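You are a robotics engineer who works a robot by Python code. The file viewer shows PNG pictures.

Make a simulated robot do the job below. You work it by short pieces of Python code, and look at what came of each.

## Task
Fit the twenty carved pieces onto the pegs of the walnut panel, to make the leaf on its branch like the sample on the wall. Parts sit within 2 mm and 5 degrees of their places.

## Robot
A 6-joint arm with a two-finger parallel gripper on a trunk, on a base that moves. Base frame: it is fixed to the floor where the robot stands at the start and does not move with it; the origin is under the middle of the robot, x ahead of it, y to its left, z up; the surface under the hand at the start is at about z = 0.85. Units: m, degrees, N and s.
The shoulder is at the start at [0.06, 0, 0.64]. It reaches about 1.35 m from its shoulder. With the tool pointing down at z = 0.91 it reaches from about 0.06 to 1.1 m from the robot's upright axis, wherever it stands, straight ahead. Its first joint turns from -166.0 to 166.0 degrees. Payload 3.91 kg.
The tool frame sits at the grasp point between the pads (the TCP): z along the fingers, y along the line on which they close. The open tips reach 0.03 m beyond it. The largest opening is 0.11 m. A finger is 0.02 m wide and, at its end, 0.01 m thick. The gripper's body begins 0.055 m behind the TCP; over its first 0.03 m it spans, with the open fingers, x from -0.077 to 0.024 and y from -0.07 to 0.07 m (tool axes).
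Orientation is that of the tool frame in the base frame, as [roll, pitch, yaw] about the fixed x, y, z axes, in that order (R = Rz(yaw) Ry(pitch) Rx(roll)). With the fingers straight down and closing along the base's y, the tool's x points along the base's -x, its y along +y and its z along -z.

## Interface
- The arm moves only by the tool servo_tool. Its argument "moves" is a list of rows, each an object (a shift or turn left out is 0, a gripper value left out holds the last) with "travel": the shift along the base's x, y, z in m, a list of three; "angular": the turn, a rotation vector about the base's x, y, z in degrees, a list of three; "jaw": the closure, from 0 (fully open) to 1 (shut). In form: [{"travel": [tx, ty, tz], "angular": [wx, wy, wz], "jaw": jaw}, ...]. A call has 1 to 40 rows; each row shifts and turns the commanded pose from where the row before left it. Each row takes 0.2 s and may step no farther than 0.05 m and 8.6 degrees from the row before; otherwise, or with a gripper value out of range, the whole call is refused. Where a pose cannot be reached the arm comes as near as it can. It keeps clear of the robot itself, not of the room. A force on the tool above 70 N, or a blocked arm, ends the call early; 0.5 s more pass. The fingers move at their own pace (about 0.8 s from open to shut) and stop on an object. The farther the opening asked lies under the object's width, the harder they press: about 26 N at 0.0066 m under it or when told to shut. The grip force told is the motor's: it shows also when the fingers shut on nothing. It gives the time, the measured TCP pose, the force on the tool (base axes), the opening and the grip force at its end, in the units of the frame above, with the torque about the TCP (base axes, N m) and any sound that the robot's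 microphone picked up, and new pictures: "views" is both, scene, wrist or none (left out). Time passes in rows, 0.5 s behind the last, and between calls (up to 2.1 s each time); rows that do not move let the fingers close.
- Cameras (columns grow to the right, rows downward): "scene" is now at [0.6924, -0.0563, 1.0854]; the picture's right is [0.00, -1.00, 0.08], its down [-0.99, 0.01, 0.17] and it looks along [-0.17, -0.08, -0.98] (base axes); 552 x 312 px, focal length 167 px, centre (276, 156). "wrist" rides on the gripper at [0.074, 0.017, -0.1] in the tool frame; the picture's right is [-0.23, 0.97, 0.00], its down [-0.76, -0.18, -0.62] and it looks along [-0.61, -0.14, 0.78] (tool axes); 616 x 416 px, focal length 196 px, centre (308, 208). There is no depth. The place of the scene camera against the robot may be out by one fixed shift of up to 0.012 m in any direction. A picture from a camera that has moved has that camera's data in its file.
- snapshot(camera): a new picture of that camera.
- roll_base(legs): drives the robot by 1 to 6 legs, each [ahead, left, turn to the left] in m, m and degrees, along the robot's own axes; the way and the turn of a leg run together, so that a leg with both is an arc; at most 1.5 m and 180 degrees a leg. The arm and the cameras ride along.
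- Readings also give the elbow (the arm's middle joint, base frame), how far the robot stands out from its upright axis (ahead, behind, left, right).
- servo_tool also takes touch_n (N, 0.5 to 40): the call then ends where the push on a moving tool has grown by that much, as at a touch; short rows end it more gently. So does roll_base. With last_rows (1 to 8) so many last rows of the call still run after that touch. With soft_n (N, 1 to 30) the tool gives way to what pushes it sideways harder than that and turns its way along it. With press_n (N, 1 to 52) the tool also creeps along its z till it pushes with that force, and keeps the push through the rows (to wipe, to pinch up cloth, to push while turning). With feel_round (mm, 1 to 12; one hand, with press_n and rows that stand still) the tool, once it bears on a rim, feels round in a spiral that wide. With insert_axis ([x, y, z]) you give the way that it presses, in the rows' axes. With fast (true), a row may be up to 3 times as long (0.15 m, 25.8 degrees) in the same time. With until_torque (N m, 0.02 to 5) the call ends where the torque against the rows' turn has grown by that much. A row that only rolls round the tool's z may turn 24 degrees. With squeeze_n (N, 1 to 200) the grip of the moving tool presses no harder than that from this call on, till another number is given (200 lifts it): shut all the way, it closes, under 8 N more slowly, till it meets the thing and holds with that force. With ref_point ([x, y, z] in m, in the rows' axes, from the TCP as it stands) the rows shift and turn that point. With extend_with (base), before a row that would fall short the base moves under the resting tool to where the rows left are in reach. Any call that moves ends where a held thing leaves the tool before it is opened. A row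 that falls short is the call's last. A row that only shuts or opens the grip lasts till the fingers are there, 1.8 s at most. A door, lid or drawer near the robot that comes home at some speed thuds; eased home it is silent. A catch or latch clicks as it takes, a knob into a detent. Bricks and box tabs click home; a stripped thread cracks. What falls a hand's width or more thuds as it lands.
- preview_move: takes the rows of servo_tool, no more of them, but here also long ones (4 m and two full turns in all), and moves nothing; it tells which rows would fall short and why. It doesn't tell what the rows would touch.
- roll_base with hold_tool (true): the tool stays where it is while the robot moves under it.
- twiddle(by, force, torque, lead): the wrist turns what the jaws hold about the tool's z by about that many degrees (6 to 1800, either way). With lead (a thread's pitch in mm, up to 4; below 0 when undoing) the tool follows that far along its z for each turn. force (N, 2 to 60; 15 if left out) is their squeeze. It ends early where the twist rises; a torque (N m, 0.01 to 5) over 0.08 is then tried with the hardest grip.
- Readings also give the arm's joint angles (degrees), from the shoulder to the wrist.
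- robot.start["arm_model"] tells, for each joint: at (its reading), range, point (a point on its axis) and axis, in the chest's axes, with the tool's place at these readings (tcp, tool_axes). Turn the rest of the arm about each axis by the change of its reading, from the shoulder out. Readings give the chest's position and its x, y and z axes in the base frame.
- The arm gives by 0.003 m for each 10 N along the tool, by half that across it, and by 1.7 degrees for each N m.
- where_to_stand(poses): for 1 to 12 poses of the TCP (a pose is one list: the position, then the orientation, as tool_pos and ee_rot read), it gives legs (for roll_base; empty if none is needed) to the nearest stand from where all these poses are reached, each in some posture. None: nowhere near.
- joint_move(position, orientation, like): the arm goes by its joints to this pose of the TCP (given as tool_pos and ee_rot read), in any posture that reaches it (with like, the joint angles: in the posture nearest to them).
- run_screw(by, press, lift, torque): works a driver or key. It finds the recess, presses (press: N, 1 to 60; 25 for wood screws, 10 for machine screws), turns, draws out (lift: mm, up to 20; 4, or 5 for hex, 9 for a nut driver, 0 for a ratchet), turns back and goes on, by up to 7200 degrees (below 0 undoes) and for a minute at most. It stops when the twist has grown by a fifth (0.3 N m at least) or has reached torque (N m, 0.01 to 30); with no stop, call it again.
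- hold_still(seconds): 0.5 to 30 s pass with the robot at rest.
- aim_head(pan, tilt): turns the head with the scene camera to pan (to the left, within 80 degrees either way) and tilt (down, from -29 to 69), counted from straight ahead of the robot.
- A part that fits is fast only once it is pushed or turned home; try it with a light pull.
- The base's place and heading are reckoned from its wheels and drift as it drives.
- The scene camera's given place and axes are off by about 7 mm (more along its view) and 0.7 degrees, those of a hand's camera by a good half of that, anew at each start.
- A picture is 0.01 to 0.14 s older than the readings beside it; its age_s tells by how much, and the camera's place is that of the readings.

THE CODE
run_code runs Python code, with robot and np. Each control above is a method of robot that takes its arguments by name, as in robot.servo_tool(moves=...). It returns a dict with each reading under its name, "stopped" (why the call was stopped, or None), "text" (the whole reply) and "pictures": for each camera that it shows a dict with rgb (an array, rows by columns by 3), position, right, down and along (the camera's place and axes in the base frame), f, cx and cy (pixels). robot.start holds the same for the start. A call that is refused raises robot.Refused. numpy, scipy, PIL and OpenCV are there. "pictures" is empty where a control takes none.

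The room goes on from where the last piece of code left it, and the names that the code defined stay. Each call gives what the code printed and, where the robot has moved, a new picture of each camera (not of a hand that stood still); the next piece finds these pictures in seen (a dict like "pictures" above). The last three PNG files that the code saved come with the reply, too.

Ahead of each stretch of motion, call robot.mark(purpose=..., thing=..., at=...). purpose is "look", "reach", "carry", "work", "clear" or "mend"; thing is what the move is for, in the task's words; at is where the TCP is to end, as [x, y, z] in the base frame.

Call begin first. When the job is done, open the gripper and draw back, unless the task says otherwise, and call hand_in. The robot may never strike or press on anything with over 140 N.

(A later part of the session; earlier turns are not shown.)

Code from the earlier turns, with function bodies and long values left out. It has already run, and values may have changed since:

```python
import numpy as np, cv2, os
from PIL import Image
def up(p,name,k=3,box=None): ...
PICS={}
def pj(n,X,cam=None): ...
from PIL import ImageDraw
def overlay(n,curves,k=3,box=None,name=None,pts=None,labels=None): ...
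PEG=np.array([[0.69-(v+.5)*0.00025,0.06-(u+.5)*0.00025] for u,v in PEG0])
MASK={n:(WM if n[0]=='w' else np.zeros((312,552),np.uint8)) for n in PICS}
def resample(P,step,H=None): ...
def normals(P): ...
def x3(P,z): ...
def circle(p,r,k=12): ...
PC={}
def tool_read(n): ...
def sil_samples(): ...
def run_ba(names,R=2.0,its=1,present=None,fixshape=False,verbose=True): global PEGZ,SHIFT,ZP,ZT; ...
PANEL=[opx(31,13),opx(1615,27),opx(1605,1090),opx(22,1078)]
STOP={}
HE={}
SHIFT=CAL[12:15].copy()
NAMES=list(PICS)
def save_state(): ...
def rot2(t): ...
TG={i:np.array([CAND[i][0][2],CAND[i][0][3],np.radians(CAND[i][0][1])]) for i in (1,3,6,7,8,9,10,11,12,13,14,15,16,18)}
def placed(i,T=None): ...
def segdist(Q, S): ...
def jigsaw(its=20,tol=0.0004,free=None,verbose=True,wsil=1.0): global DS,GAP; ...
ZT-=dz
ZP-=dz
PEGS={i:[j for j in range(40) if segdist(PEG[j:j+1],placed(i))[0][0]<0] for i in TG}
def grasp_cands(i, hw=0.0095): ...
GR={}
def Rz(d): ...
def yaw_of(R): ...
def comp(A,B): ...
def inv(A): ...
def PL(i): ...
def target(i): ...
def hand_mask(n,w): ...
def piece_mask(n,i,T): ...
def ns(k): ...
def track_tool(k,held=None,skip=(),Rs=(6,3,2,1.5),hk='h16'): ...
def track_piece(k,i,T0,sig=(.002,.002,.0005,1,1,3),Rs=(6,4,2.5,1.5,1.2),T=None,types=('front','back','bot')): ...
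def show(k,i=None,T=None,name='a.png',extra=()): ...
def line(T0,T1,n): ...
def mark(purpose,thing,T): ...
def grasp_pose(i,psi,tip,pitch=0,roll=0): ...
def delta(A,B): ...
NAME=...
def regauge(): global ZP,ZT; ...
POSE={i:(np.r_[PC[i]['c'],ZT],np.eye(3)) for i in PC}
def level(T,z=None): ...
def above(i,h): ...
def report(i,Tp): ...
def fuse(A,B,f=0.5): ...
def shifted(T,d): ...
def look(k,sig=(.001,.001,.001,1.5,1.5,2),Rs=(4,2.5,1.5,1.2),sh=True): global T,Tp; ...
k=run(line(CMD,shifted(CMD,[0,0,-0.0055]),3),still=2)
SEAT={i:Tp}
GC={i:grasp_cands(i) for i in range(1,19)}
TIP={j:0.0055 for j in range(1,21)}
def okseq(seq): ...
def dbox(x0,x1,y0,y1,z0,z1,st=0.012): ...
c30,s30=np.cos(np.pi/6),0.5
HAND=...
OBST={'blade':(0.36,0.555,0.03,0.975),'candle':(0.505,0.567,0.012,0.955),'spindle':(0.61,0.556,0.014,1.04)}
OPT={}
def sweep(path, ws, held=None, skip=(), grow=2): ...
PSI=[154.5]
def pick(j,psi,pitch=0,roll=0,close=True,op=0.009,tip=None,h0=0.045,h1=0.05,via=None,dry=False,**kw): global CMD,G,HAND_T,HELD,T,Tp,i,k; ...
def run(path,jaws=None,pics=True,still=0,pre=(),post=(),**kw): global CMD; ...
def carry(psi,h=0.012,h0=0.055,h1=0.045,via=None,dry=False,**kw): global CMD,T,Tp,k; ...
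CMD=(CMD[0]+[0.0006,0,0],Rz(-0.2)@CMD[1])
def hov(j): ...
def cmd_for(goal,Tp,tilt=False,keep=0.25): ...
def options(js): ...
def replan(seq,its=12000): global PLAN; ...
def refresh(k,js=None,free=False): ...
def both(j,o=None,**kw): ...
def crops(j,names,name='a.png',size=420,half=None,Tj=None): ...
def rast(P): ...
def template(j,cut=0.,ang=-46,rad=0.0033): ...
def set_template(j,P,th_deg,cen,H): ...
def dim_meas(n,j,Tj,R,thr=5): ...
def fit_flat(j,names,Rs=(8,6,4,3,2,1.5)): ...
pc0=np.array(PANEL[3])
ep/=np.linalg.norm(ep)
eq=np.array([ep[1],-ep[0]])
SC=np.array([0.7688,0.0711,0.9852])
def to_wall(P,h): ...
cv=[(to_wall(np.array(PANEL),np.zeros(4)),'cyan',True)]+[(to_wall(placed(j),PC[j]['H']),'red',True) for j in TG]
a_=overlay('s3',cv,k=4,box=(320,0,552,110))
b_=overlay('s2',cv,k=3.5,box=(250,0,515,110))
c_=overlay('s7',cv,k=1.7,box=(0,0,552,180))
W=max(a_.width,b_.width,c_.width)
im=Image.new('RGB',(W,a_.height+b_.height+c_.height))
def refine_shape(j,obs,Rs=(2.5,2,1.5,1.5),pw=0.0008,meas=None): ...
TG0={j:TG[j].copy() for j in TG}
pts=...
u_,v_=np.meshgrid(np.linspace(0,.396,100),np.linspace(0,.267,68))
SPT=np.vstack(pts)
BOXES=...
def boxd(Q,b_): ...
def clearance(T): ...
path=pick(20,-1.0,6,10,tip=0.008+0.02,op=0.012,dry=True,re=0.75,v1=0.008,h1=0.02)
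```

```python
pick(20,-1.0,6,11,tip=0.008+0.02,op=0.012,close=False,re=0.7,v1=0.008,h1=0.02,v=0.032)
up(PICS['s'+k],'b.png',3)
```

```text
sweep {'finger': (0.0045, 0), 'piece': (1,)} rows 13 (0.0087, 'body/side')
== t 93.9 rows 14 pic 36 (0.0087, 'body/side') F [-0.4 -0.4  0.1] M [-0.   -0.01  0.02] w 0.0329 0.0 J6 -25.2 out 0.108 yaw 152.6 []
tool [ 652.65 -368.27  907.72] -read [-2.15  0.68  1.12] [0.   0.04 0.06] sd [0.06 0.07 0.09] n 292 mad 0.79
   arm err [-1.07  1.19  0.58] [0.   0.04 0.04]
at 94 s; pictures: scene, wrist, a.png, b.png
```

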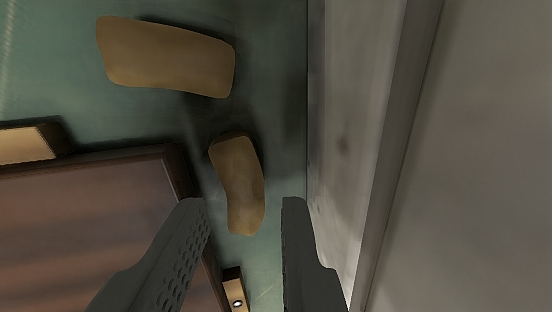

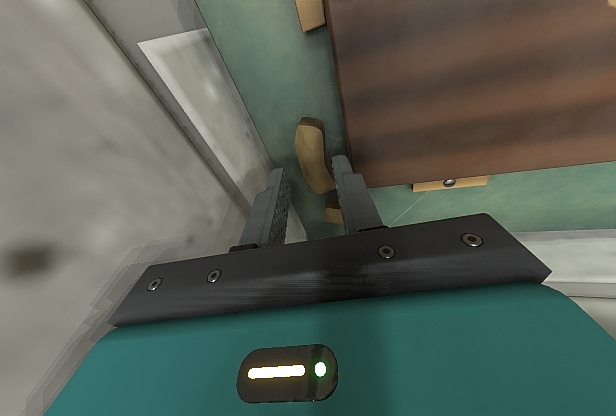

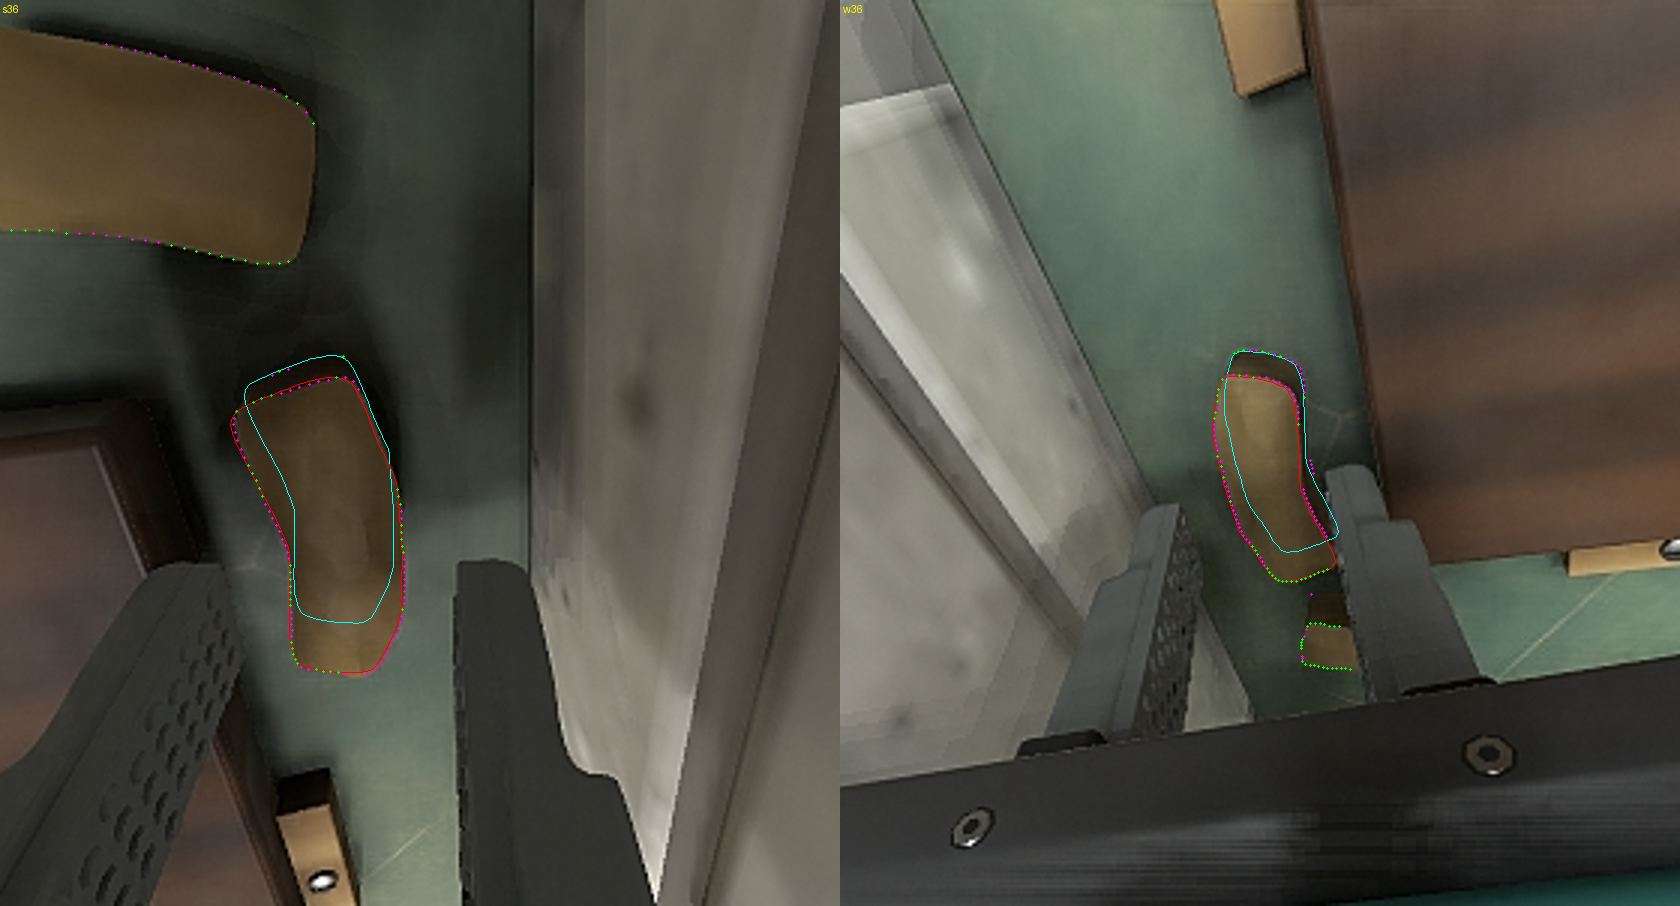

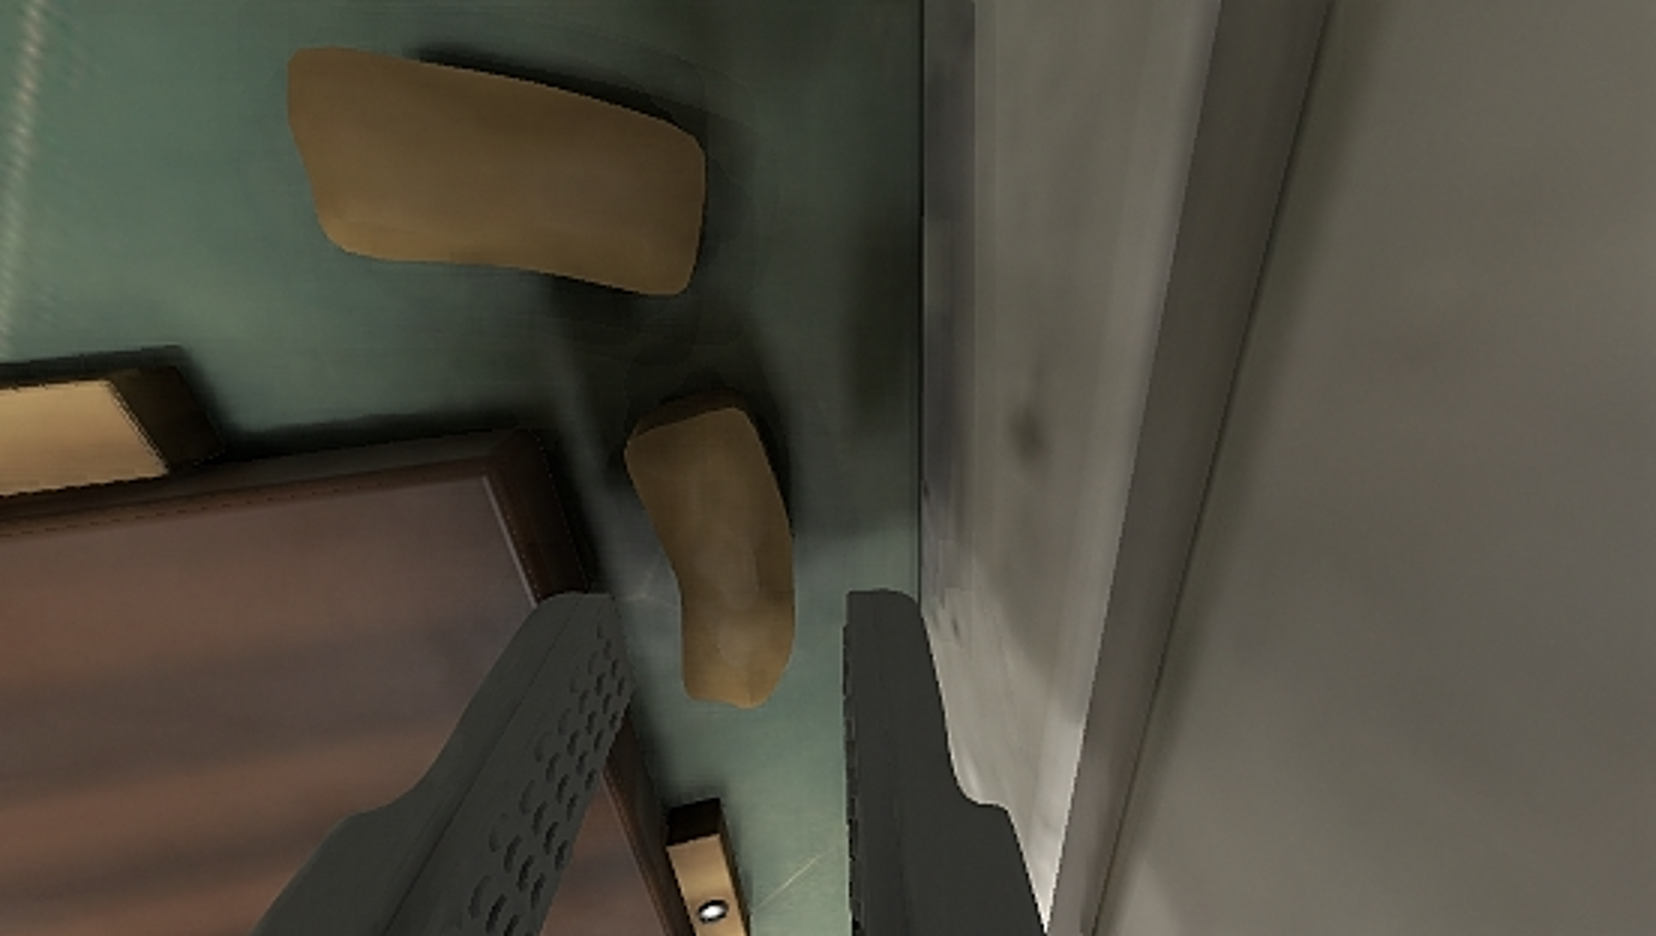

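```python
def bake(j):
    t,R=POSE[j]; y=np.arctan2(R[1,0],R[0,0]); PC[j]['P']=PL(j)@rot2(y).T+t[:2]; PC[j]['c']=t[:2].copy(); TG[j][2]-=y; POSE[j]=(np.r_[t[:2],ZT],np.eye(3))
    if j in GR: GR[j]=dict(GR[j],ang=GR[j]['ang']+np.degrees(y),c=rot2(y)@GR[j]['c'])
bake(19); bake(20)
src=open('lib2.py').read().replace("good=st>(12 if ty=='bot' else 18)","good=st>((12 if ty=='bot' else 18) if i<19 else 6)")
open('lib2.py','w').write(src); exec(src)
GONE={'19':{17},'27':{17,15},'30':{17,15,14},'33':{17,15,14,4},'34':{17,15,14,4},'36':{17,15,14,4}}
for kk,gone in GONE.items():
    held={'19':17,'27':15,'30':14,'33':4,'34':4}.get(kk)
    for n in ns(kk):
        MASK[n]=hand_mask(n,PICS[n]['gw'])
        if held:
            X=POSE[held] if kk in('19','34') else (np.r_[PC[held]['c'],ZT],np.eye(3))
            if kk in('19','34'): X=(X[0]+[0,0,0.0125],X[1])
            MASK[n]|=cv2.dilate(piece_mask(n,held,X),np.ones((11,11),np.uint8))
        for q in gone-{held}: MASK[n]|=cv2.dilate(piece_mask(n,q,POSE[q]),np.ones((3,3),np.uint8))
        if n not in NAMES: NAMES.append(n)
pres=lambda n,j: j not in GONE.get(n[1:],())
h0=HE['h16']; w0=HE['w']; sh0=SHIFT.copy(); P0={j:PC[j]['P'].copy() for j in PC}
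run_ba(NAMES,2.5,2,present=pres); run_ba(NAMES,1.5,3,present=pres); regauge(); print(delta(HE['h16'],h0),delta(HE['w'],w0),(SHIFT-sh0)*1000,ZP-ZT)
print({j:(round(float(abs(segdist(PC[j]['P'],P0[j])[0]).mean()*1e3),2),round(float(PC[j]['H'].mean()*1e3),1)) for j in PC})
TG0={j:TG[j].copy() for j in TG}; PW_={}; jigsaw(10,0.0004); SILS=sil_samples()
print({j:((TG[j]-TG0[j])*[1e3,1e3,57.3]).round(2).tolist() for j in TG})
crops(20,['s8','w8','s36','w36'],'a.png'); crops(19,['s8','s7','s36','w36'],'b.png')
print(delta(STOP['36'],CMD),delta(STOP['36'],tool_read('s36')))
```

```text
R 2.5 ZT 0.8502 ZP 0.8685 pz 0.0032 {'sbackD': 0.14, 'sbackP': 0.11, 'sbotD': 0.12, 'sbotP': 0.14, 'sfrontD': 0.14, 'sfrontP': 0.13, 'speg': 0.1, 'ssil': 0.09, 'wbackD': 0.14, 'wbackP': 0.16, 'wbotD': 0.12, 'wbotP': 0.14, 'wfrontD': 0.14, 'wfrontP': 0.15, 'wpeg': 0.12, 'wsil': 0.1} {'s': np.float64(167.3), 'w': np.float64(195.5)}
R 2.5 ZT 0.8499 ZP 0.8682 pz 0.0032 {'sbackD': 0.14, 'sbackP': 0.11, 'sbotD': 0.12, 'sbotP': 0.14, 'sfrontD': 0.13, 'sfrontP': 0.12, 'speg': 0.11, 'ssil': 0.09, 'wbackD': 0.14, 'wbackP': 0.15, 'wbotD': 0.11, 'wbotP': 0.14, 'wfrontD': 0.13, 'wfrontP': 0.14, 'wpeg': 0.12, 'wsil': 0.09} {'s': np.float64(167.3), 'w': np.float64(195.4)}
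R 1.5 ZT 0.8499 ZP 0.8682 pz 0.0032 {'sbackD': 0.13, 'sbackP': 0.11, 'sbotD': 0.12, 'sbotP': 0.14, 'sfrontD': 0.13, 'sfrontP': 0.12, 'speg': 0.11, 'ssil': 0.08, 'wbackD': 0.14, 'wbackP': 0.15, 'wbotD': 0.11, 'wbotP': 0.14, 'wfrontD': 0.12, 'wfrontP': 0.13, 'wpeg': 0.11, 'wsil': 0.09} {'s': np.float64(167.3), 'w': np.float64(195.5)}
R 1.5 ZT 0.8499 ZP 0.8681 pz 0.0032 {'sbackD': 0.14, 'sbackP': 0.11, 'sbotD': 0.12, 'sbotP': 0.14, 'sfrontD': 0.13, 'sfrontP': 0.12, 'speg': 0.11, 'ssil': 0.08, 'wbackD': 0.14, 'wbackP': 0.15, 'wbotD': 0.11, 'wbotP': 0.14, 'wfrontD': 0.13, 'wfrontP': 0.13, 'wpeg': 0.11, 'wsil': 0.09} {'s': np.float64(167.3), 'w': np.float64(195.5)}
R 1.5 ZT 0.8499 ZP 0.8681 pz 0.0032 {'sbackD': 0.13, 'sbackP': 0.11, 'sbotD': 0.12, 'sbotP': 0.14, 'sfrontD': 0.13, 'sfrontP': 0.12, 'speg': 0.11, 'ssil': 0.08, 'wbackD': 0.14, 'wbackP': 0.15, 'wbotD': 0.11, 'wbotP': 0.14, 'wfrontD': 0.12, 'wfrontP': 0.13, 'wpeg': 0.11, 'wsil': 0.09} {'s': np.float64(167.3), 'w': np.float64(195.5)}
(array([ 0.35,  0.39, -3.39]), array([ 0.02, -0.01, -0.  ])) (array([0.31, 0.09, 0.08]), array([-0.01,  0.01, -0.03])) [ 0.01745566 -0.02672058 -3.36916492] 0.01826044360117307
{15: (0.13, 15.7), 18: (0.07, 12.0), 17: (0.1, 17.7), 16: (0.07, 13.6), 14: (0.12, 15.5), 9: (0.11, 14.0), 11: (0.13, 14.1), 8: (0.1, 12.1), 13: (0.05, 16.0), 12: (0.05, 11.9), 10: (0.07, 14.1), 7: (0.12, 12.0), 2: (0.11, 16.0), 3: (0.09, 12.2), 4: (0.1, 14.1), 6: (0.07, 14.2), 5: (0.07, 16.1), 1: (0.07, 16.0), 20: (0.09, 13.7), 19: (0.27, 15.6)}
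DS 0.77 GAP 1.38
1 [ 594.46 -136.99] 155.86 [(0, 45, -0.03, 0.16), (4, 27, -0.0, 0.1), (6, 6, -0.04, 0.1), (9, 74, 0.0, 0.1)] pegs [19, 21] [11.65 11.53]
2 [ 558.05 -179.04] 157.06 [(0, 13, 0.14, 0.32), (4, 45, -0.03, 0.06), (5, 11, -0.07, 0.13), (13, 13, -0.01, 0.05), (18, 8, -0.07, 0.03)] pegs [26, 27] [9.44 9.54]
3 [ 504.75 -107.62] 195.40 [(0, 86, -0.04, 0.13), (6, 28, 0.02, 0.1), (9, 12, 0.01, 0.09)] pegs [38, 39] [14.6  14.71]
4 [ 580.45 -163.53] 314.21 [(0, 40, -0.0, 0.13), (1, 27, -0.01, 0.09), (2, 46, -0.02, 0.07), (5, 10, 0.1, 0.21), (18, 11, 0.05, 0.12)] pegs [22, 23] [12.69 12.47]
5 [ 498.07 -175.83] 220.48 [(0, 38, -0.02, 0.13), (2, 14, 0.01, 0.21), (4, 9, 0.07, 0.18), (6, 83, -0.0, 0.05), (10, 19, 0.02, 0.12)] pegs [34, 36] [9.79 9.77]
6 [ 488.23 -156.43] 46.86 [(0, 73, -0.0, 0.1), (1, 6, 0.07, 0.25), (3, 25, 0.0, 0.07), (5, 84, 0.0, 0.05)] pegs [35, 37] [11.21 11.17]
7 [ 508.43 -288.18] 116.42 [(0, 79, 0.02, 0.1), (10, 7, 0.12, 0.27), (13, 6, -0.01, 0.09)] pegs [30, 31] [7.1  7.85]
8 [478.83   2.6 ] 149.03 [(0, 58, -0.08, 0.15), (11, 50, 0.03, 0.08)] pegs [14, 16] [7.19 7.27]
9 [ 600.06 -114.82] 342.53 [(0, 89, -0.01, 0.1), (1, 73, 0.01, 0.1), (3, 12, 0.03, 0.13)] pegs [18, 20] [11.26 11.16]
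10 [ 500.66 -222.37] 72.32 [(0, 48, 0.01, 0.14), (5, 16, -0.0, 0.09), (7, 6, -0.03, 0.08), (13, 50, -0.01, 0.06)] pegs [32, 33] [14.03 13.95]
11 [468.94 -15.47] 91.82 [(0, 62, -0.08, 0.16), (8, 48, 0.03, 0.06)] pegs [15, 17] [8.01 7.56]
12 [515.09 -47.61] 54.84 [(0, 87, 0.03, 0.12), (15, 5, -0.01, 0.07)] pegs [12, 13] [8.73 8.15]
13 [ 530.78 -223.6 ] 257.81 [(0, 48, -0.01, 0.18), (2, 14, -0.01, 0.05), (7, 4, -0.06, 0.02), (10, 50, -0.01, 0.05)] pegs [28, 29] [13.88 13.53]
14 [630.16  19.68] 200.18 [(0, 86, -0.04, 0.18), (17, 8, 0.05, 0.22)] pegs [0, 1] [8.92 9.52]
15 [541.52  -2.54] 316.77 [(0, 46, -0.04, 0.17), (12, 8, 0.02, 0.07), (17, 8, 0.18, 0.25)] pegs [9, 11] [7.66 7.8 ]
16 [555.45 -50.97] 61.57 [(0, 86, 0.05, 0.11), (17, 4, -0.1, 0.06)] pegs [8, 10] [7.54 8.45]
17 [586.94  -8.57] 149.27 [(0, 35, -0.02, 0.2), (14, 10, 0.08, 0.26), (15, 8, 0.19, 0.28), (16, 8, 0.04, 0.19), (19, 8, 0.04, 0.15)] pegs [2, 7] [7.17 7.63]
18 [ 597.1  -222.17] 57.51 [(0, 74, -0.02, 0.15), (2, 9, -0.0, 0.16), (4, 12, 0.1, 0.21)] pegs [24, 25] [11.4  10.62]
19 [616.61 -46.11] 234.77 [(0, 48, 0.04, 0.11), (17, 7, 0.01, 0.12), (20, 5, 0.04, 0.14)] pegs [3, 4] [7.22 7.48]
20 [650.67 -86.08] 122.90 [(0, 78, -0.01, 0.16), (19, 7, -0.03, 0.19)] pegs [5, 6] [7.61 8.12]
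{1: [-0.4, 0.26, -0.04], 3: [-0.31, 0.01, 0.01], 6: [0.06, 0.09, 0.02], 7: [-0.17, 0.23, 0.06], 8: [-0.39, 0.16, 0.07], 9: [0.12, 0.14, -0.05], 10: [-0.03, 0.25, -0.04], 11: [-0.09, 0.19, 0.02], 12: [-0.02, 0.13, -0.01], 13: [-0.09, -0.08, -0.01], 14: [-0.25, -0.04, -0.03], 15: [0.11, -0.06, 0.05], 16: [0.08, 0.6, -0.26], 18: [0.01, 0.2, 0.01], 2: [-0.32, 0.2, -0.01], 4: [0.08, -0.1, -0.01], 5: [-0.26, -0.05, 0.01], 17: [-0.22, 0.23, -0.61], 19: [0.25, 0.18, 0.39], 20: [0.04, -0.04, -0.17]}
(array([-0.37,  0.44, -0.04]), array([ 0.01, -0.01,  0.03])) (array([-1.45, -0.06,  0.5 ]), array([ 0.01, -0.01,  0.04]))
at 94 s; pictures: a.png, b.png
```

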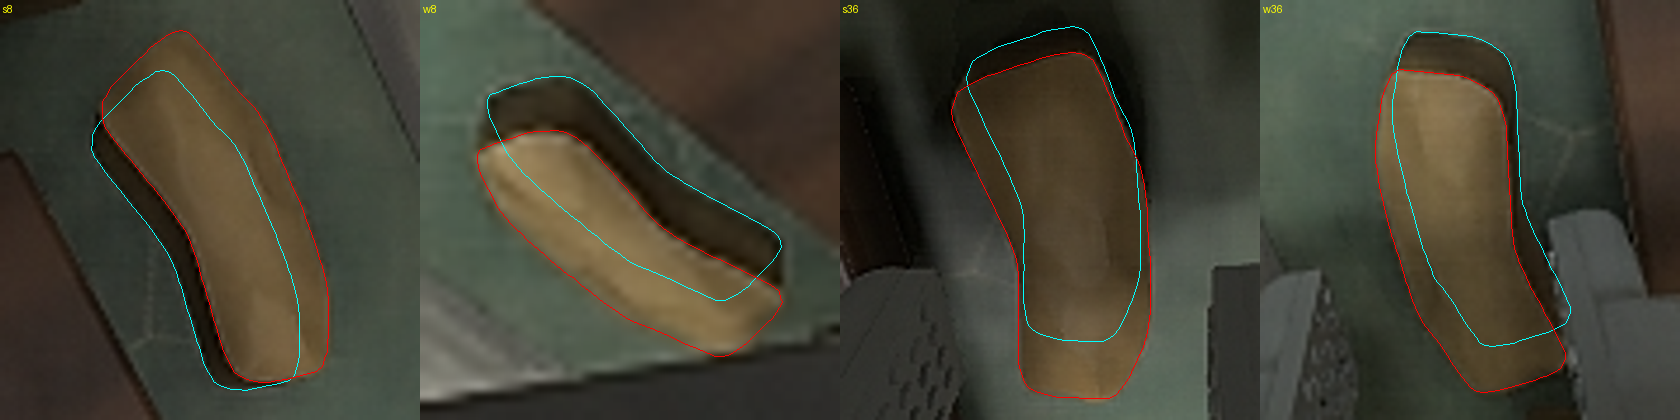

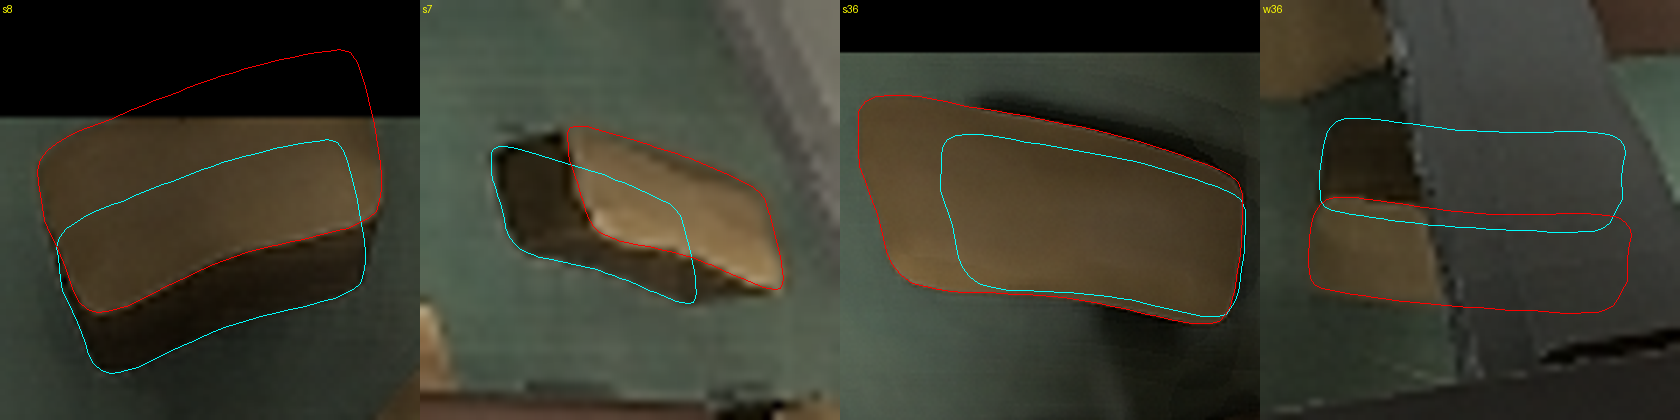

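```python
for j in POSE:
    if POSE[j][0][2]>ZP-0.005: d=TG[j]-TG0[j]; POSE[j]=(POSE[j][0]+np.r_[d[:2],0],Rz(np.degrees(d[2]))@POSE[j][1])
save_state()
for j in (19,20): GC[j]=grasp_cands(j)
for g in GC[20]: g['sc']=min(g['marg'],0.006)*1000-0.35*g['wedge']-0.12*np.linalg.norm(g['c'])*1000-0.05*g['w']*1000
GR[20]=max(GC[20],key=lambda g:g['sc']); print(GR[20],yaw_of(CMD[1]))
i=20; T=STOP['36']; G=grasp_pose(20,GR[20]['ang']-180,0.008,6,11); print(delta(G,CMD),sweep(line(CMD,G,2),[0.033]),clearance(G))
def ease(A,B,fr): return [fuse(A,B,f) for f in [0]+list(fr)]
mark('reach',NAME[i],G)
k=run(ease(CMD,G,[.25,.6,.88,1]),post=[{},{'jaw':1.0},{},{}])
T=track_tool(k,held=(i,comp(inv(G),POSE[i]))); print(delta(T,CMD))
E=comp(G,comp(inv(grasp_pose(20,GR[20]['ang']-180,0.008,6,0)),POSE[20])); E=(E[0]+[0,0,0.0015],E[1])
Tp=track_piece(k,i,E,sig=(.003,.003,.003,8,3,3),Rs=(10,7,5,3,2,1.5,1.2)); show(k,i,Tp); print(delta(Tp,POSE[20]),(x3(PL(i),0)@Tp[1].T+Tp[0])[:,2].min()-ZT)
```

```text
{'ang': np.float64(177.5), 's': np.float64(0.0010000000000000286), 'y': np.float64(0.001078942624967271), 'w': np.float64(0.021650762057038628), 'marg': np.float64(0.006937033894612514), 'wedge': np.float64(0.0), 'pegx': array([-0.02374408,  0.02173699]), 'c': array([-0.00104611, -0.0010343 ]), 'sc': np.float64(4.740930632192574)} -4.146906590789447
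(array([ -0.04,   0.03, -20.  ]), array([0.  , 0.  , 0.48])) {'finger': (0.002, 1), 'piece': (1,)} (0.0089, 'body/side')
== t 95.7 rows 8 pic 37 (0.0087, 'body/side') F [-0.3 -1.2  3. ] M [-0.02  0.05 -0.01] w 0.0212 25.8 J6 -25.5 out 0.112 yaw 153.2 []
tool [ 652.75 -369.12  887.89] -read [1.55 0.37 0.89] [ 0.01 -0.02  0.01] sd [0.04 0.1  0.12] n 59 mad 0.23
(array([-0.93,  0.31,  0.75]), array([0.01, 0.08, 0.11]))
piece 20 -expected [ 0.11  1.95 -1.21] [ 9.9  -0.48  1.01] sd [0.09 0.11 0.09] [0.56 0.2  0.12] n 128 mad 0.30
(array([0.05, 0.39, 0.24]), array([-1.03,  0.  , -0.15])) 1.886165056308453e-05
at 96 s; pictures: scene, wrist, a.png
```

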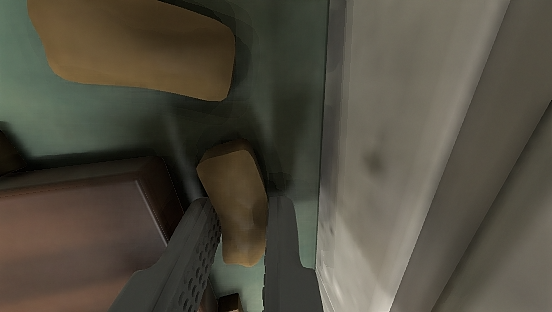

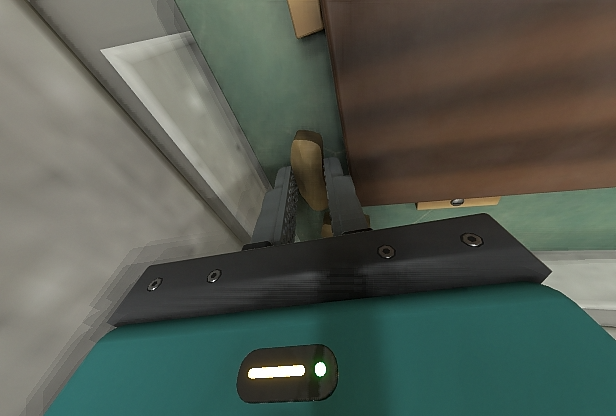

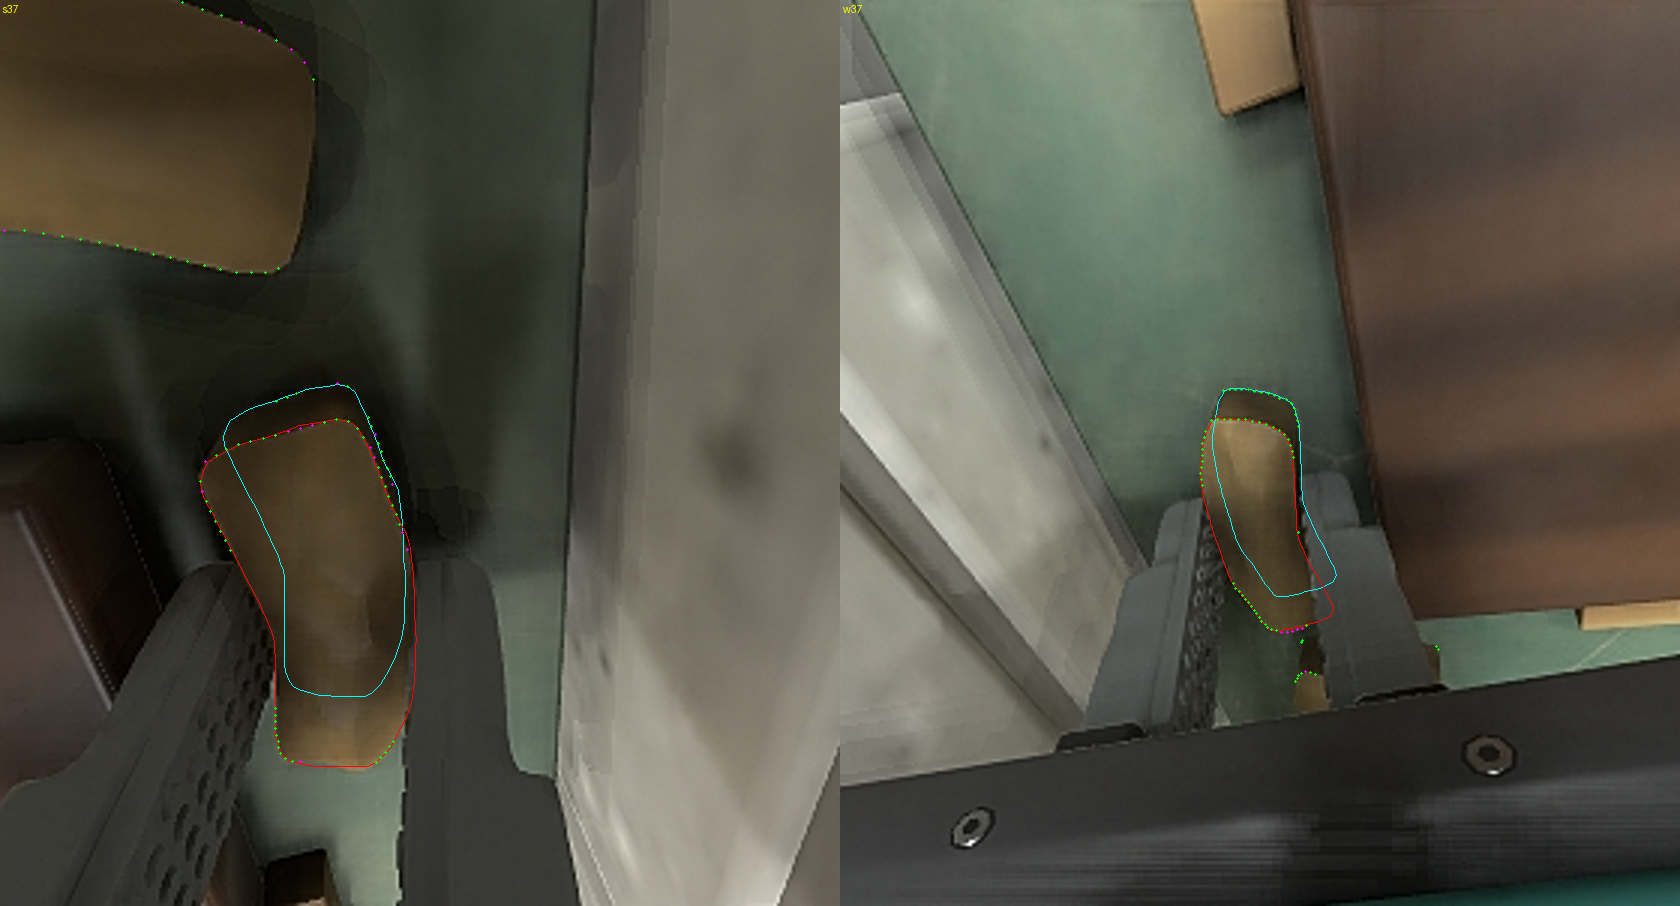

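```python
HAND_T=comp(inv(T),Tp); HELD=20; PSI[0]=-2.5
path=carry(120.5,h=0.02,dry=True,via=[(0.60,-0.30,0.955),(0.60,-0.12,0.955)],rs=0.12,h0=0.025); print([clearance(X) for X in path])
```

```text
sweep {'finger': (0.0031, 0), 'piece': (0.0095, 1)} rows 21 (0.0089, 'body/side')
every row is in reach
[(0.0089, 'body/side'), (0.0089, 'body/side'), (0.0093, 'body/side'), (0.0213, 'head/sample'), (0.0293, 'head/sample'), (0.0359, 'head/sample'), (0.0354, 'head/sample'), (0.0434, 'head/sample'), (0.0497, 'head/sample'), (0.0612, 'head/sample'), (0.0701, 'head/sample'), (0.0783, 'head/low'), (0.0789, 'head/low'), (0.0797, 'head/low'), (0.0808, 'head/low'), (0.0826, 'head/low'), (0.0803, 'body/sample'), (0.0648, 'body/sample'), (0.0477, 'body/sample'), (0.0442, 'body/sample'), (0.0456, 'body/sample'), (0.0462, 'body/sample')]
at 96 s; pictures: scene, wrist
```

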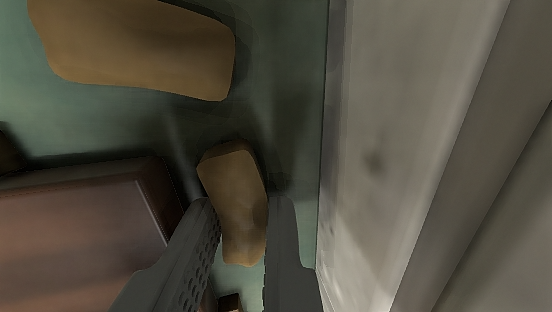

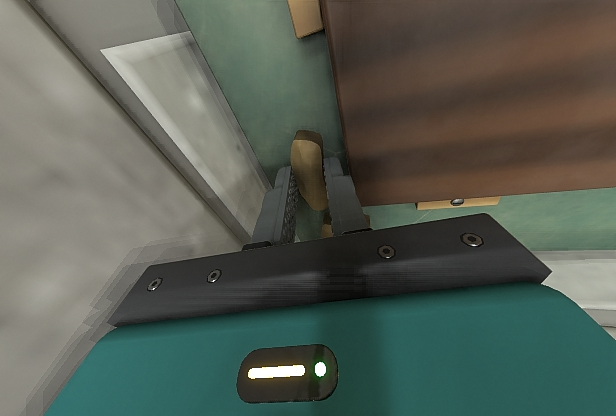

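```python
carry(120.5,h=0.018,via=[(0.625,-0.30,0.955),(0.625,-0.14,0.955)],rs=0.1,h0=0.025)
Tp=track_piece(k,i,comp(T,HAND_T),sig=(.002,.002,.002,6,6,3),Rs=(8,5,3,2,1.5,1.2)); report(i,Tp); show(k,i,Tp)
```

```text
sweep {'finger': (0.0031, 0), 'piece': (0.0093, 1)} rows 21 (0.0089, 'body/side')
== t 100.4 rows 22 pic 38 (0.0089, 'body/side') F [ 0.6 -0.5 -0.8] M [-0.    0.01  0.02] w 0.0207 26.4 J6 -138.4 out 0.048 yaw -83.9 []
tool [649.07 -92.1  923.94] -read [0.91 0.07 0.54] [ 0.01  0.03 -0.02] sd [0.04 0.04 0.05] n 635 mad 0.16
   arm err [-0.85  0.26 -0.05] [-0.08  0.04 -0.07]
piece 20 -expected [ 0.   -0.07 -0.33] [-0.13 -0.24 -0.24] sd [0.17 0.16 0.16] [0.63 0.73 0.22] n 84 mad 0.35
   piece-target [-0.87  0.13 17.61] [-0.21 -0.19 -0.3 ] holes-pegs [[-0.76, 0.19, 17.49], [-0.97, 0.07, 17.72]]
   piece-target [-0.87  0.2  17.94] [-0.08  0.04 -0.07] holes-pegs [[-0.85, 0.22, 17.92], [-0.89, 0.19, 17.95]]
piece 20 -expected [ 0.29  0.57 -0.68] [ 1.19 -2.49  0.18] sd [0.29 0.19 0.19] [1.05 1.25 0.23] n 82 mad 0.31
   piece-target [-0.58  0.77 17.25] [ 1.11 -2.45  0.12] holes-pegs [[-0.62, 0.75, 17.14], [-0.54, 0.79, 17.37]]
at 100 s; pictures: scene, wrist, a.png
```

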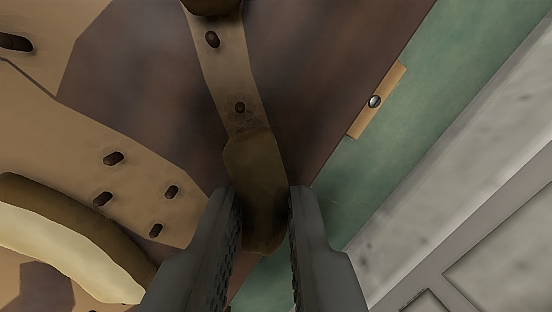

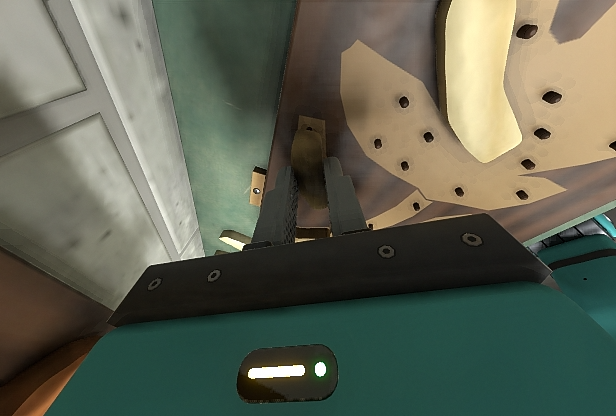

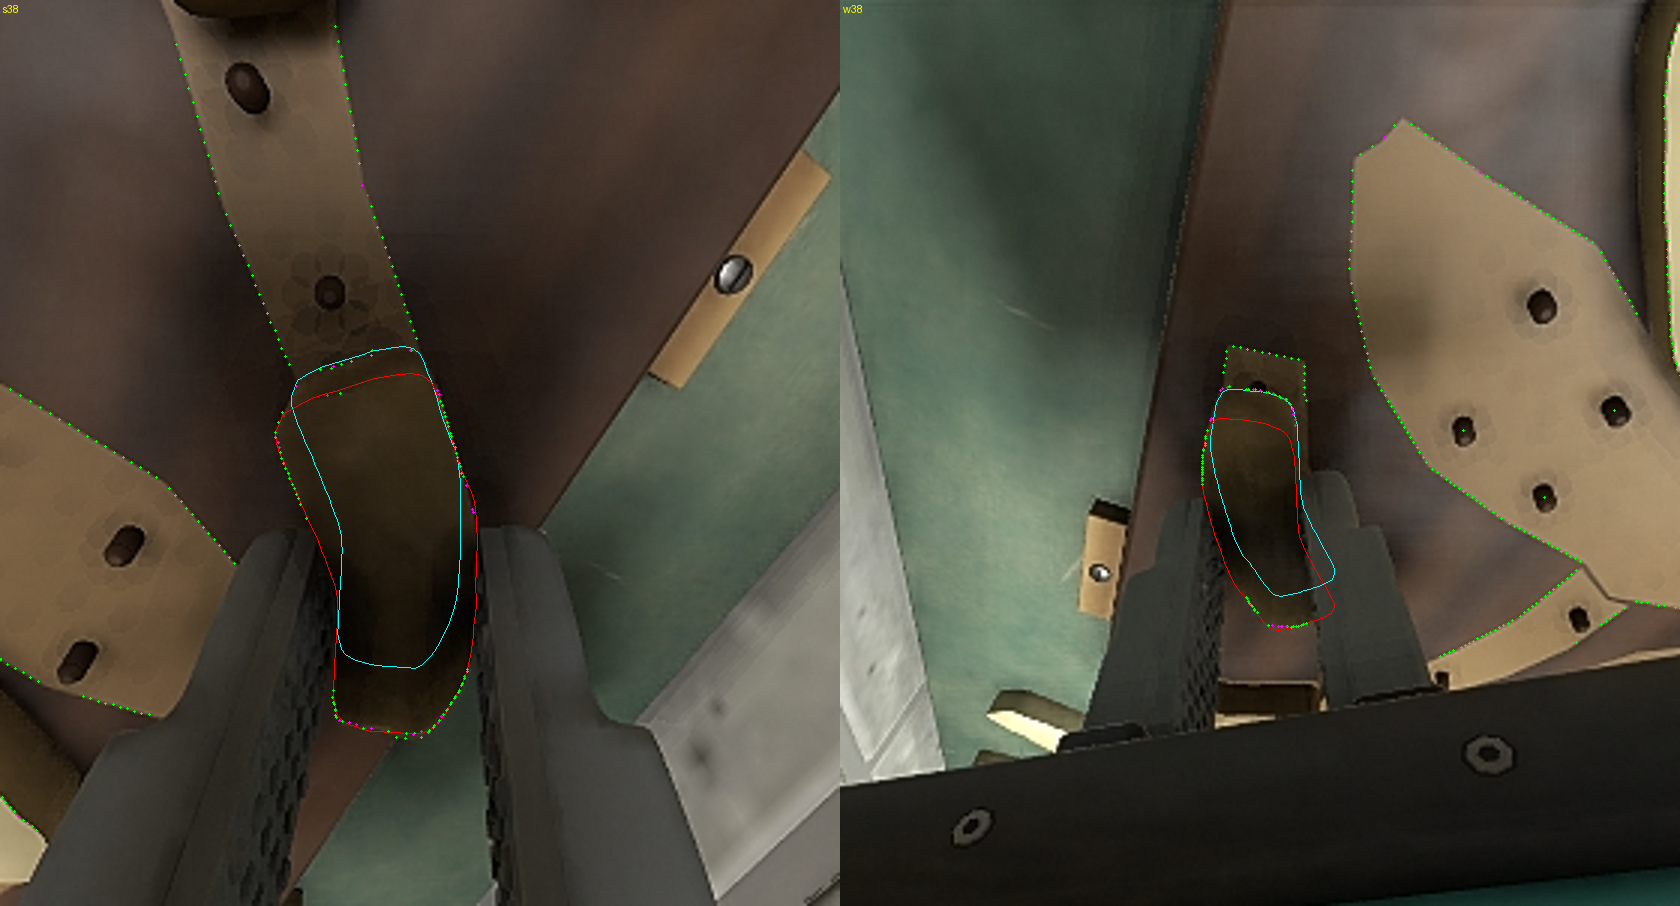

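```python
HAND_T=comp(inv(T),Tp)
A=cmd_for(above(i,0.0105),Tp,tilt=True); B=cmd_for(above(i,-0.003),Tp,tilt=True)
mark('work',NAME[i],comp(above(i,0),inv(HAND_T)))
k=run(line(CMD,A,2)+line(A,B,5)[1:],still=2,touch_n=10); look(k,sig=(.001,.001,.001,3,3,2))
Q=level(Tp); SEAT[i]=(np.r_[Q[0][:2],ZP-0.0003],Q[1])
```

```text
== t 102.3 rows 9 pic 39 (0.0292, 'head/low') F [0.4 0.6 7.1] M [-0.08 -0.01 -0.01] w 0.0207 26.3 J6 -137.2 out 0.050 yaw -84.2 []
tool [651.34 -92.17 906.83] -read [ 0.27  0.11 -0.27] [ 0.   -0.03 -0.01] sd [0.03 0.04 0.05] n 511 mad 0.20
   arm err [-0.09 -0.01  3.  ] [0.11 0.15 0.11]
piece 20 -expected [ 0.38 -0.16  0.11] [ 0.77 -1.06 -0.22] sd [0.15 0.12 0.11] [0.44 0.77 0.18] n 107 mad 0.29
   piece-target [ 0.32 -0.12  0.13] [ 0.9  -0.91 -0.09] holes-pegs [[0.35, -0.11, 0.26], [0.29, -0.14, 0.01]]
   piece-target [-0.06  0.03  0.02] [0.13 0.15 0.12] holes-pegs [[-0.11, 0.01, 0.1], [-0.02, 0.06, -0.05]]
at 102 s; pictures: scene, wrist, a.png
```

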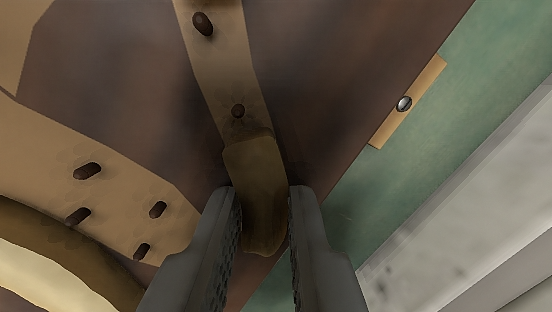

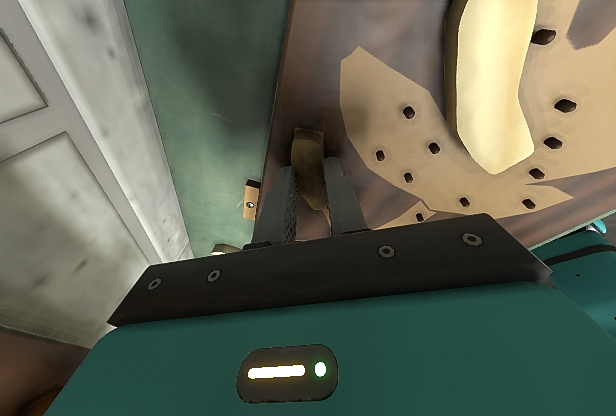

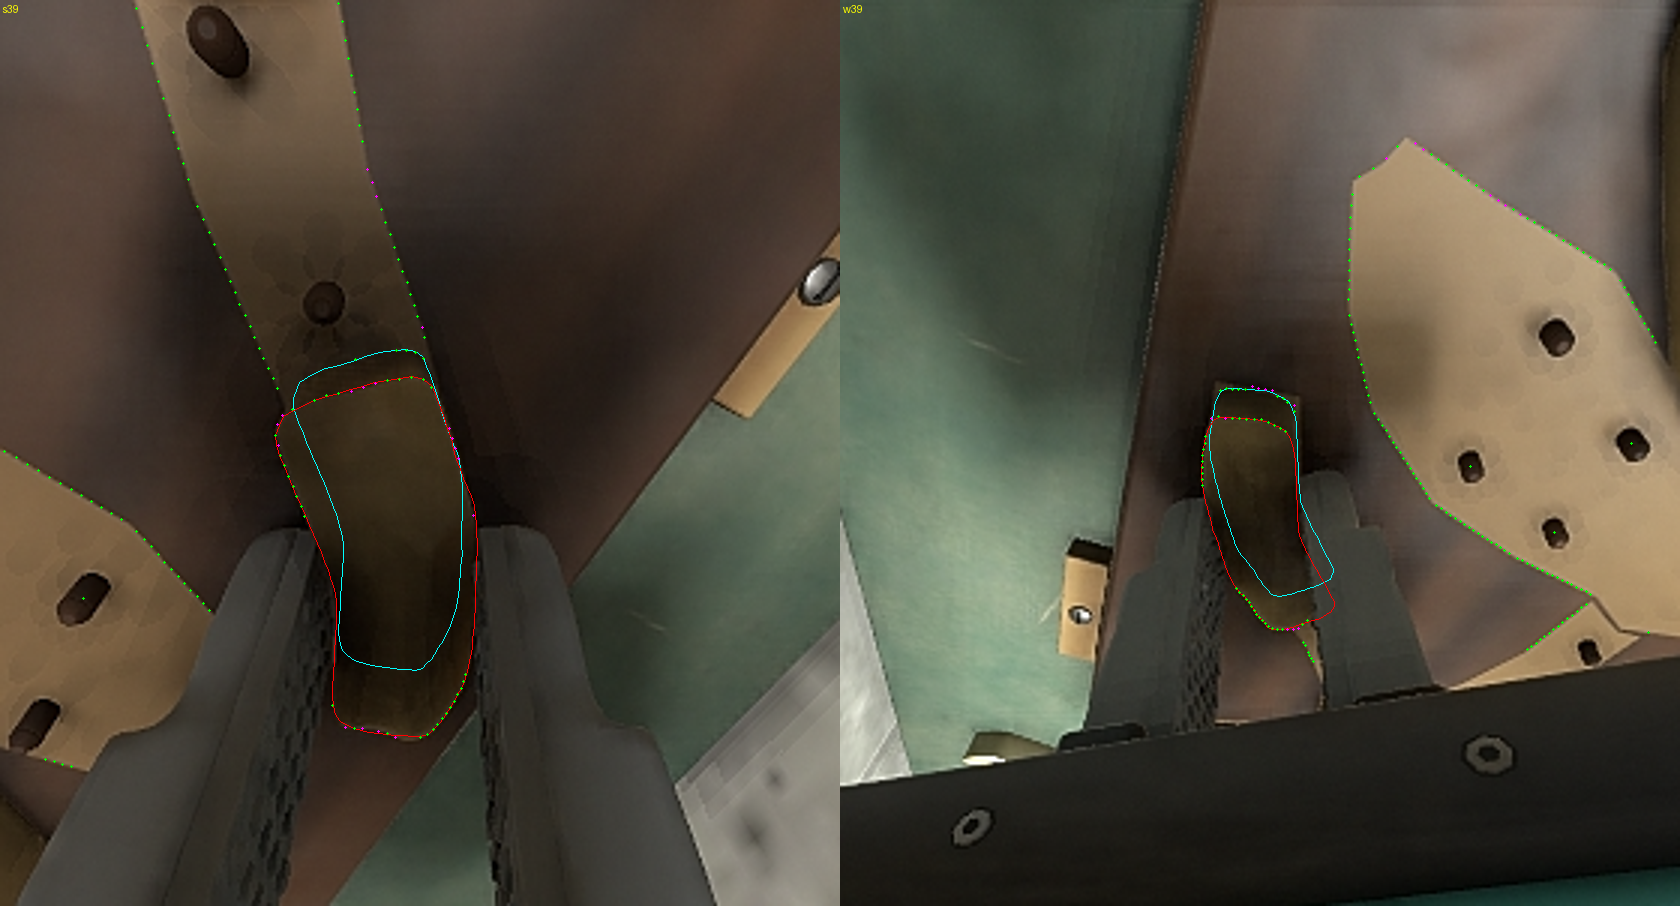

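```python
REST=[12,16,8,11,3,6,10,9,18,7,5,1,2,13]
# refresh the grips on the refined outlines
for j in REST:
    g0=GR[j]; GC[j]=grasp_cands(j); c=[g for g in GC[j] if abs((g['ang']-g0['ang']+90)%180-90)<=1.01 and np.linalg.norm(g['c']-g0['c'])<0.0009]
    GR[j]=max(c,key=lambda g:g['marg']) if c else g0
options(REST); OPT[19]=[(np.float64(-13.5),np.float64(-48.5),0,np.array([0.70,-0.355]),np.array([0.617,-0.046]),None)]
replan(REST+[19],15000)
# dome height from the sample's grazing views
def dome_sil(j,D,n,prof):
    P=placed(j); g_=np.stack(np.meshgrid(np.arange(P[:,0].min(),P[:,0].max(),.0007),np.arange(P[:,1].min(),P[:,1].max(),.0007)),-1).reshape(-1,2); d=-segdist(g_,P)[0]; g_=g_[d>0]; d=d[d>0]
    return pj(n,to_wall(g_,PC[j]['H'].mean()+D*prof(d/d.max())))
ims=[]
for n,js,bx,kz in [('s3',[3,6],(360,0,470,60),12),('s1',[11,8,15],(305,100,500,155),7)]:
    im=overlay(n,[(to_wall(placed(j),PC[j]['H']),'red',True) for j in js],k=kz,box=bx); d_=ImageDraw.Draw(im)
    for D,col in((0.003,'lime'),(0.005,'cyan')):
        for j in js:
            uv=(dome_sil(j,D,n,lambda u:1-(1-u)**2)-bx[:2])*kz; hull=cv2.convexHull(uv.astype(np.float32))[:,0]; d_.line([tuple(q) for q in hull]+[tuple(hull[0])],fill=col)
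    ims.append(im)
im=Image.new('RGB',(max(m.width for m in ims),sum(m.height for m in ims))); im.paste(ims[0],(0,0)); im.paste(ims[1],(0,ims[0].height)); im.save('a.png')
```

```text
12 [(3.0, 57.8, 0, (0.0267, 'head/low'))]
16 [(16.0, 77.6, 0, (0.0267, 'head/low')), (196.0, -102.4, 0, (0.0267, 'head/low'))]
8 [(0.0, 149.0, 0, (0.0267, 'head/low')), (180.0, -31.0, 0, (0.0267, 'head/low'))]
11 [(-122.5, -30.7, 0, (0.0317, 'head/low')), (57.5, 149.3, 0, (0.0317, 'head/low'))]
3 [(4.0, -160.6, 3, (0.0098, 'head/back')), (184.0, 19.4, 0, (0.0141, 'cam/back'))]
6 [(-6.5, 40.4, 6, (0.0085, 'head/sample')), (173.5, -139.6, 0, (0.0081, 'cam/sample'))]
10 [(3.5, 75.8, 0, (0.0267, 'head/low')), (183.5, -104.2, 0, (0.0267, 'head/low'))]
9 [(-9.0, -26.5, 0, (0.0235, 'head/sample')), (171.0, 153.5, 0, (0.0267, 'head/low'))]
18 [(4.5, 62.0, 0, (0.0267, 'head/low')), (184.5, -118.0, 0, (0.0267, 'head/low'))]
7 [(-8.5, 107.9, 0, (0.0222, 'wrist/spindle')), (171.5, -72.1, 0, (0.0222, 'wrist/spindle'))]
5 [(-3.0, -142.5, 3, (0.0139, 'head/back')), (177.0, 37.5, 0, (0.0199, 'cam/back'))]
1 [(-1.5, 154.4, 15, (0.012, 'head/back')), (178.5, -25.6, -12, (0.0109, 'head/sample'))]
2 [(177.0, -25.9, 0, (0.0168, 'cam/back'))]
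13 [(0.0, -102.2, 0, (0.0337, 'head/low'))]
559.1857751865863 [(7, -8.5, 107.9, 0), (10, 3.5, 75.8, 0), (12, 3.0, 57.8, 0), (16, 16.0, 77.6, 0), (8, 0.0, 149.0, 0), (9, 171.0, 153.5, 0), (3, 184.0, 19.4, 0), (18, 4.5, 62.0, 0), (6, -6.5, 40.4, 6), (1, -1.5, 154.4, 15), (5, 177.0, 37.5, 0), (11, 57.5, 149.3, 0), (2, 177.0, -25.9, 0), (19, -13.5, -48.5, 0), (13, 0.0, -102.2, 0)]
at 102 s; pictures: a.png
```

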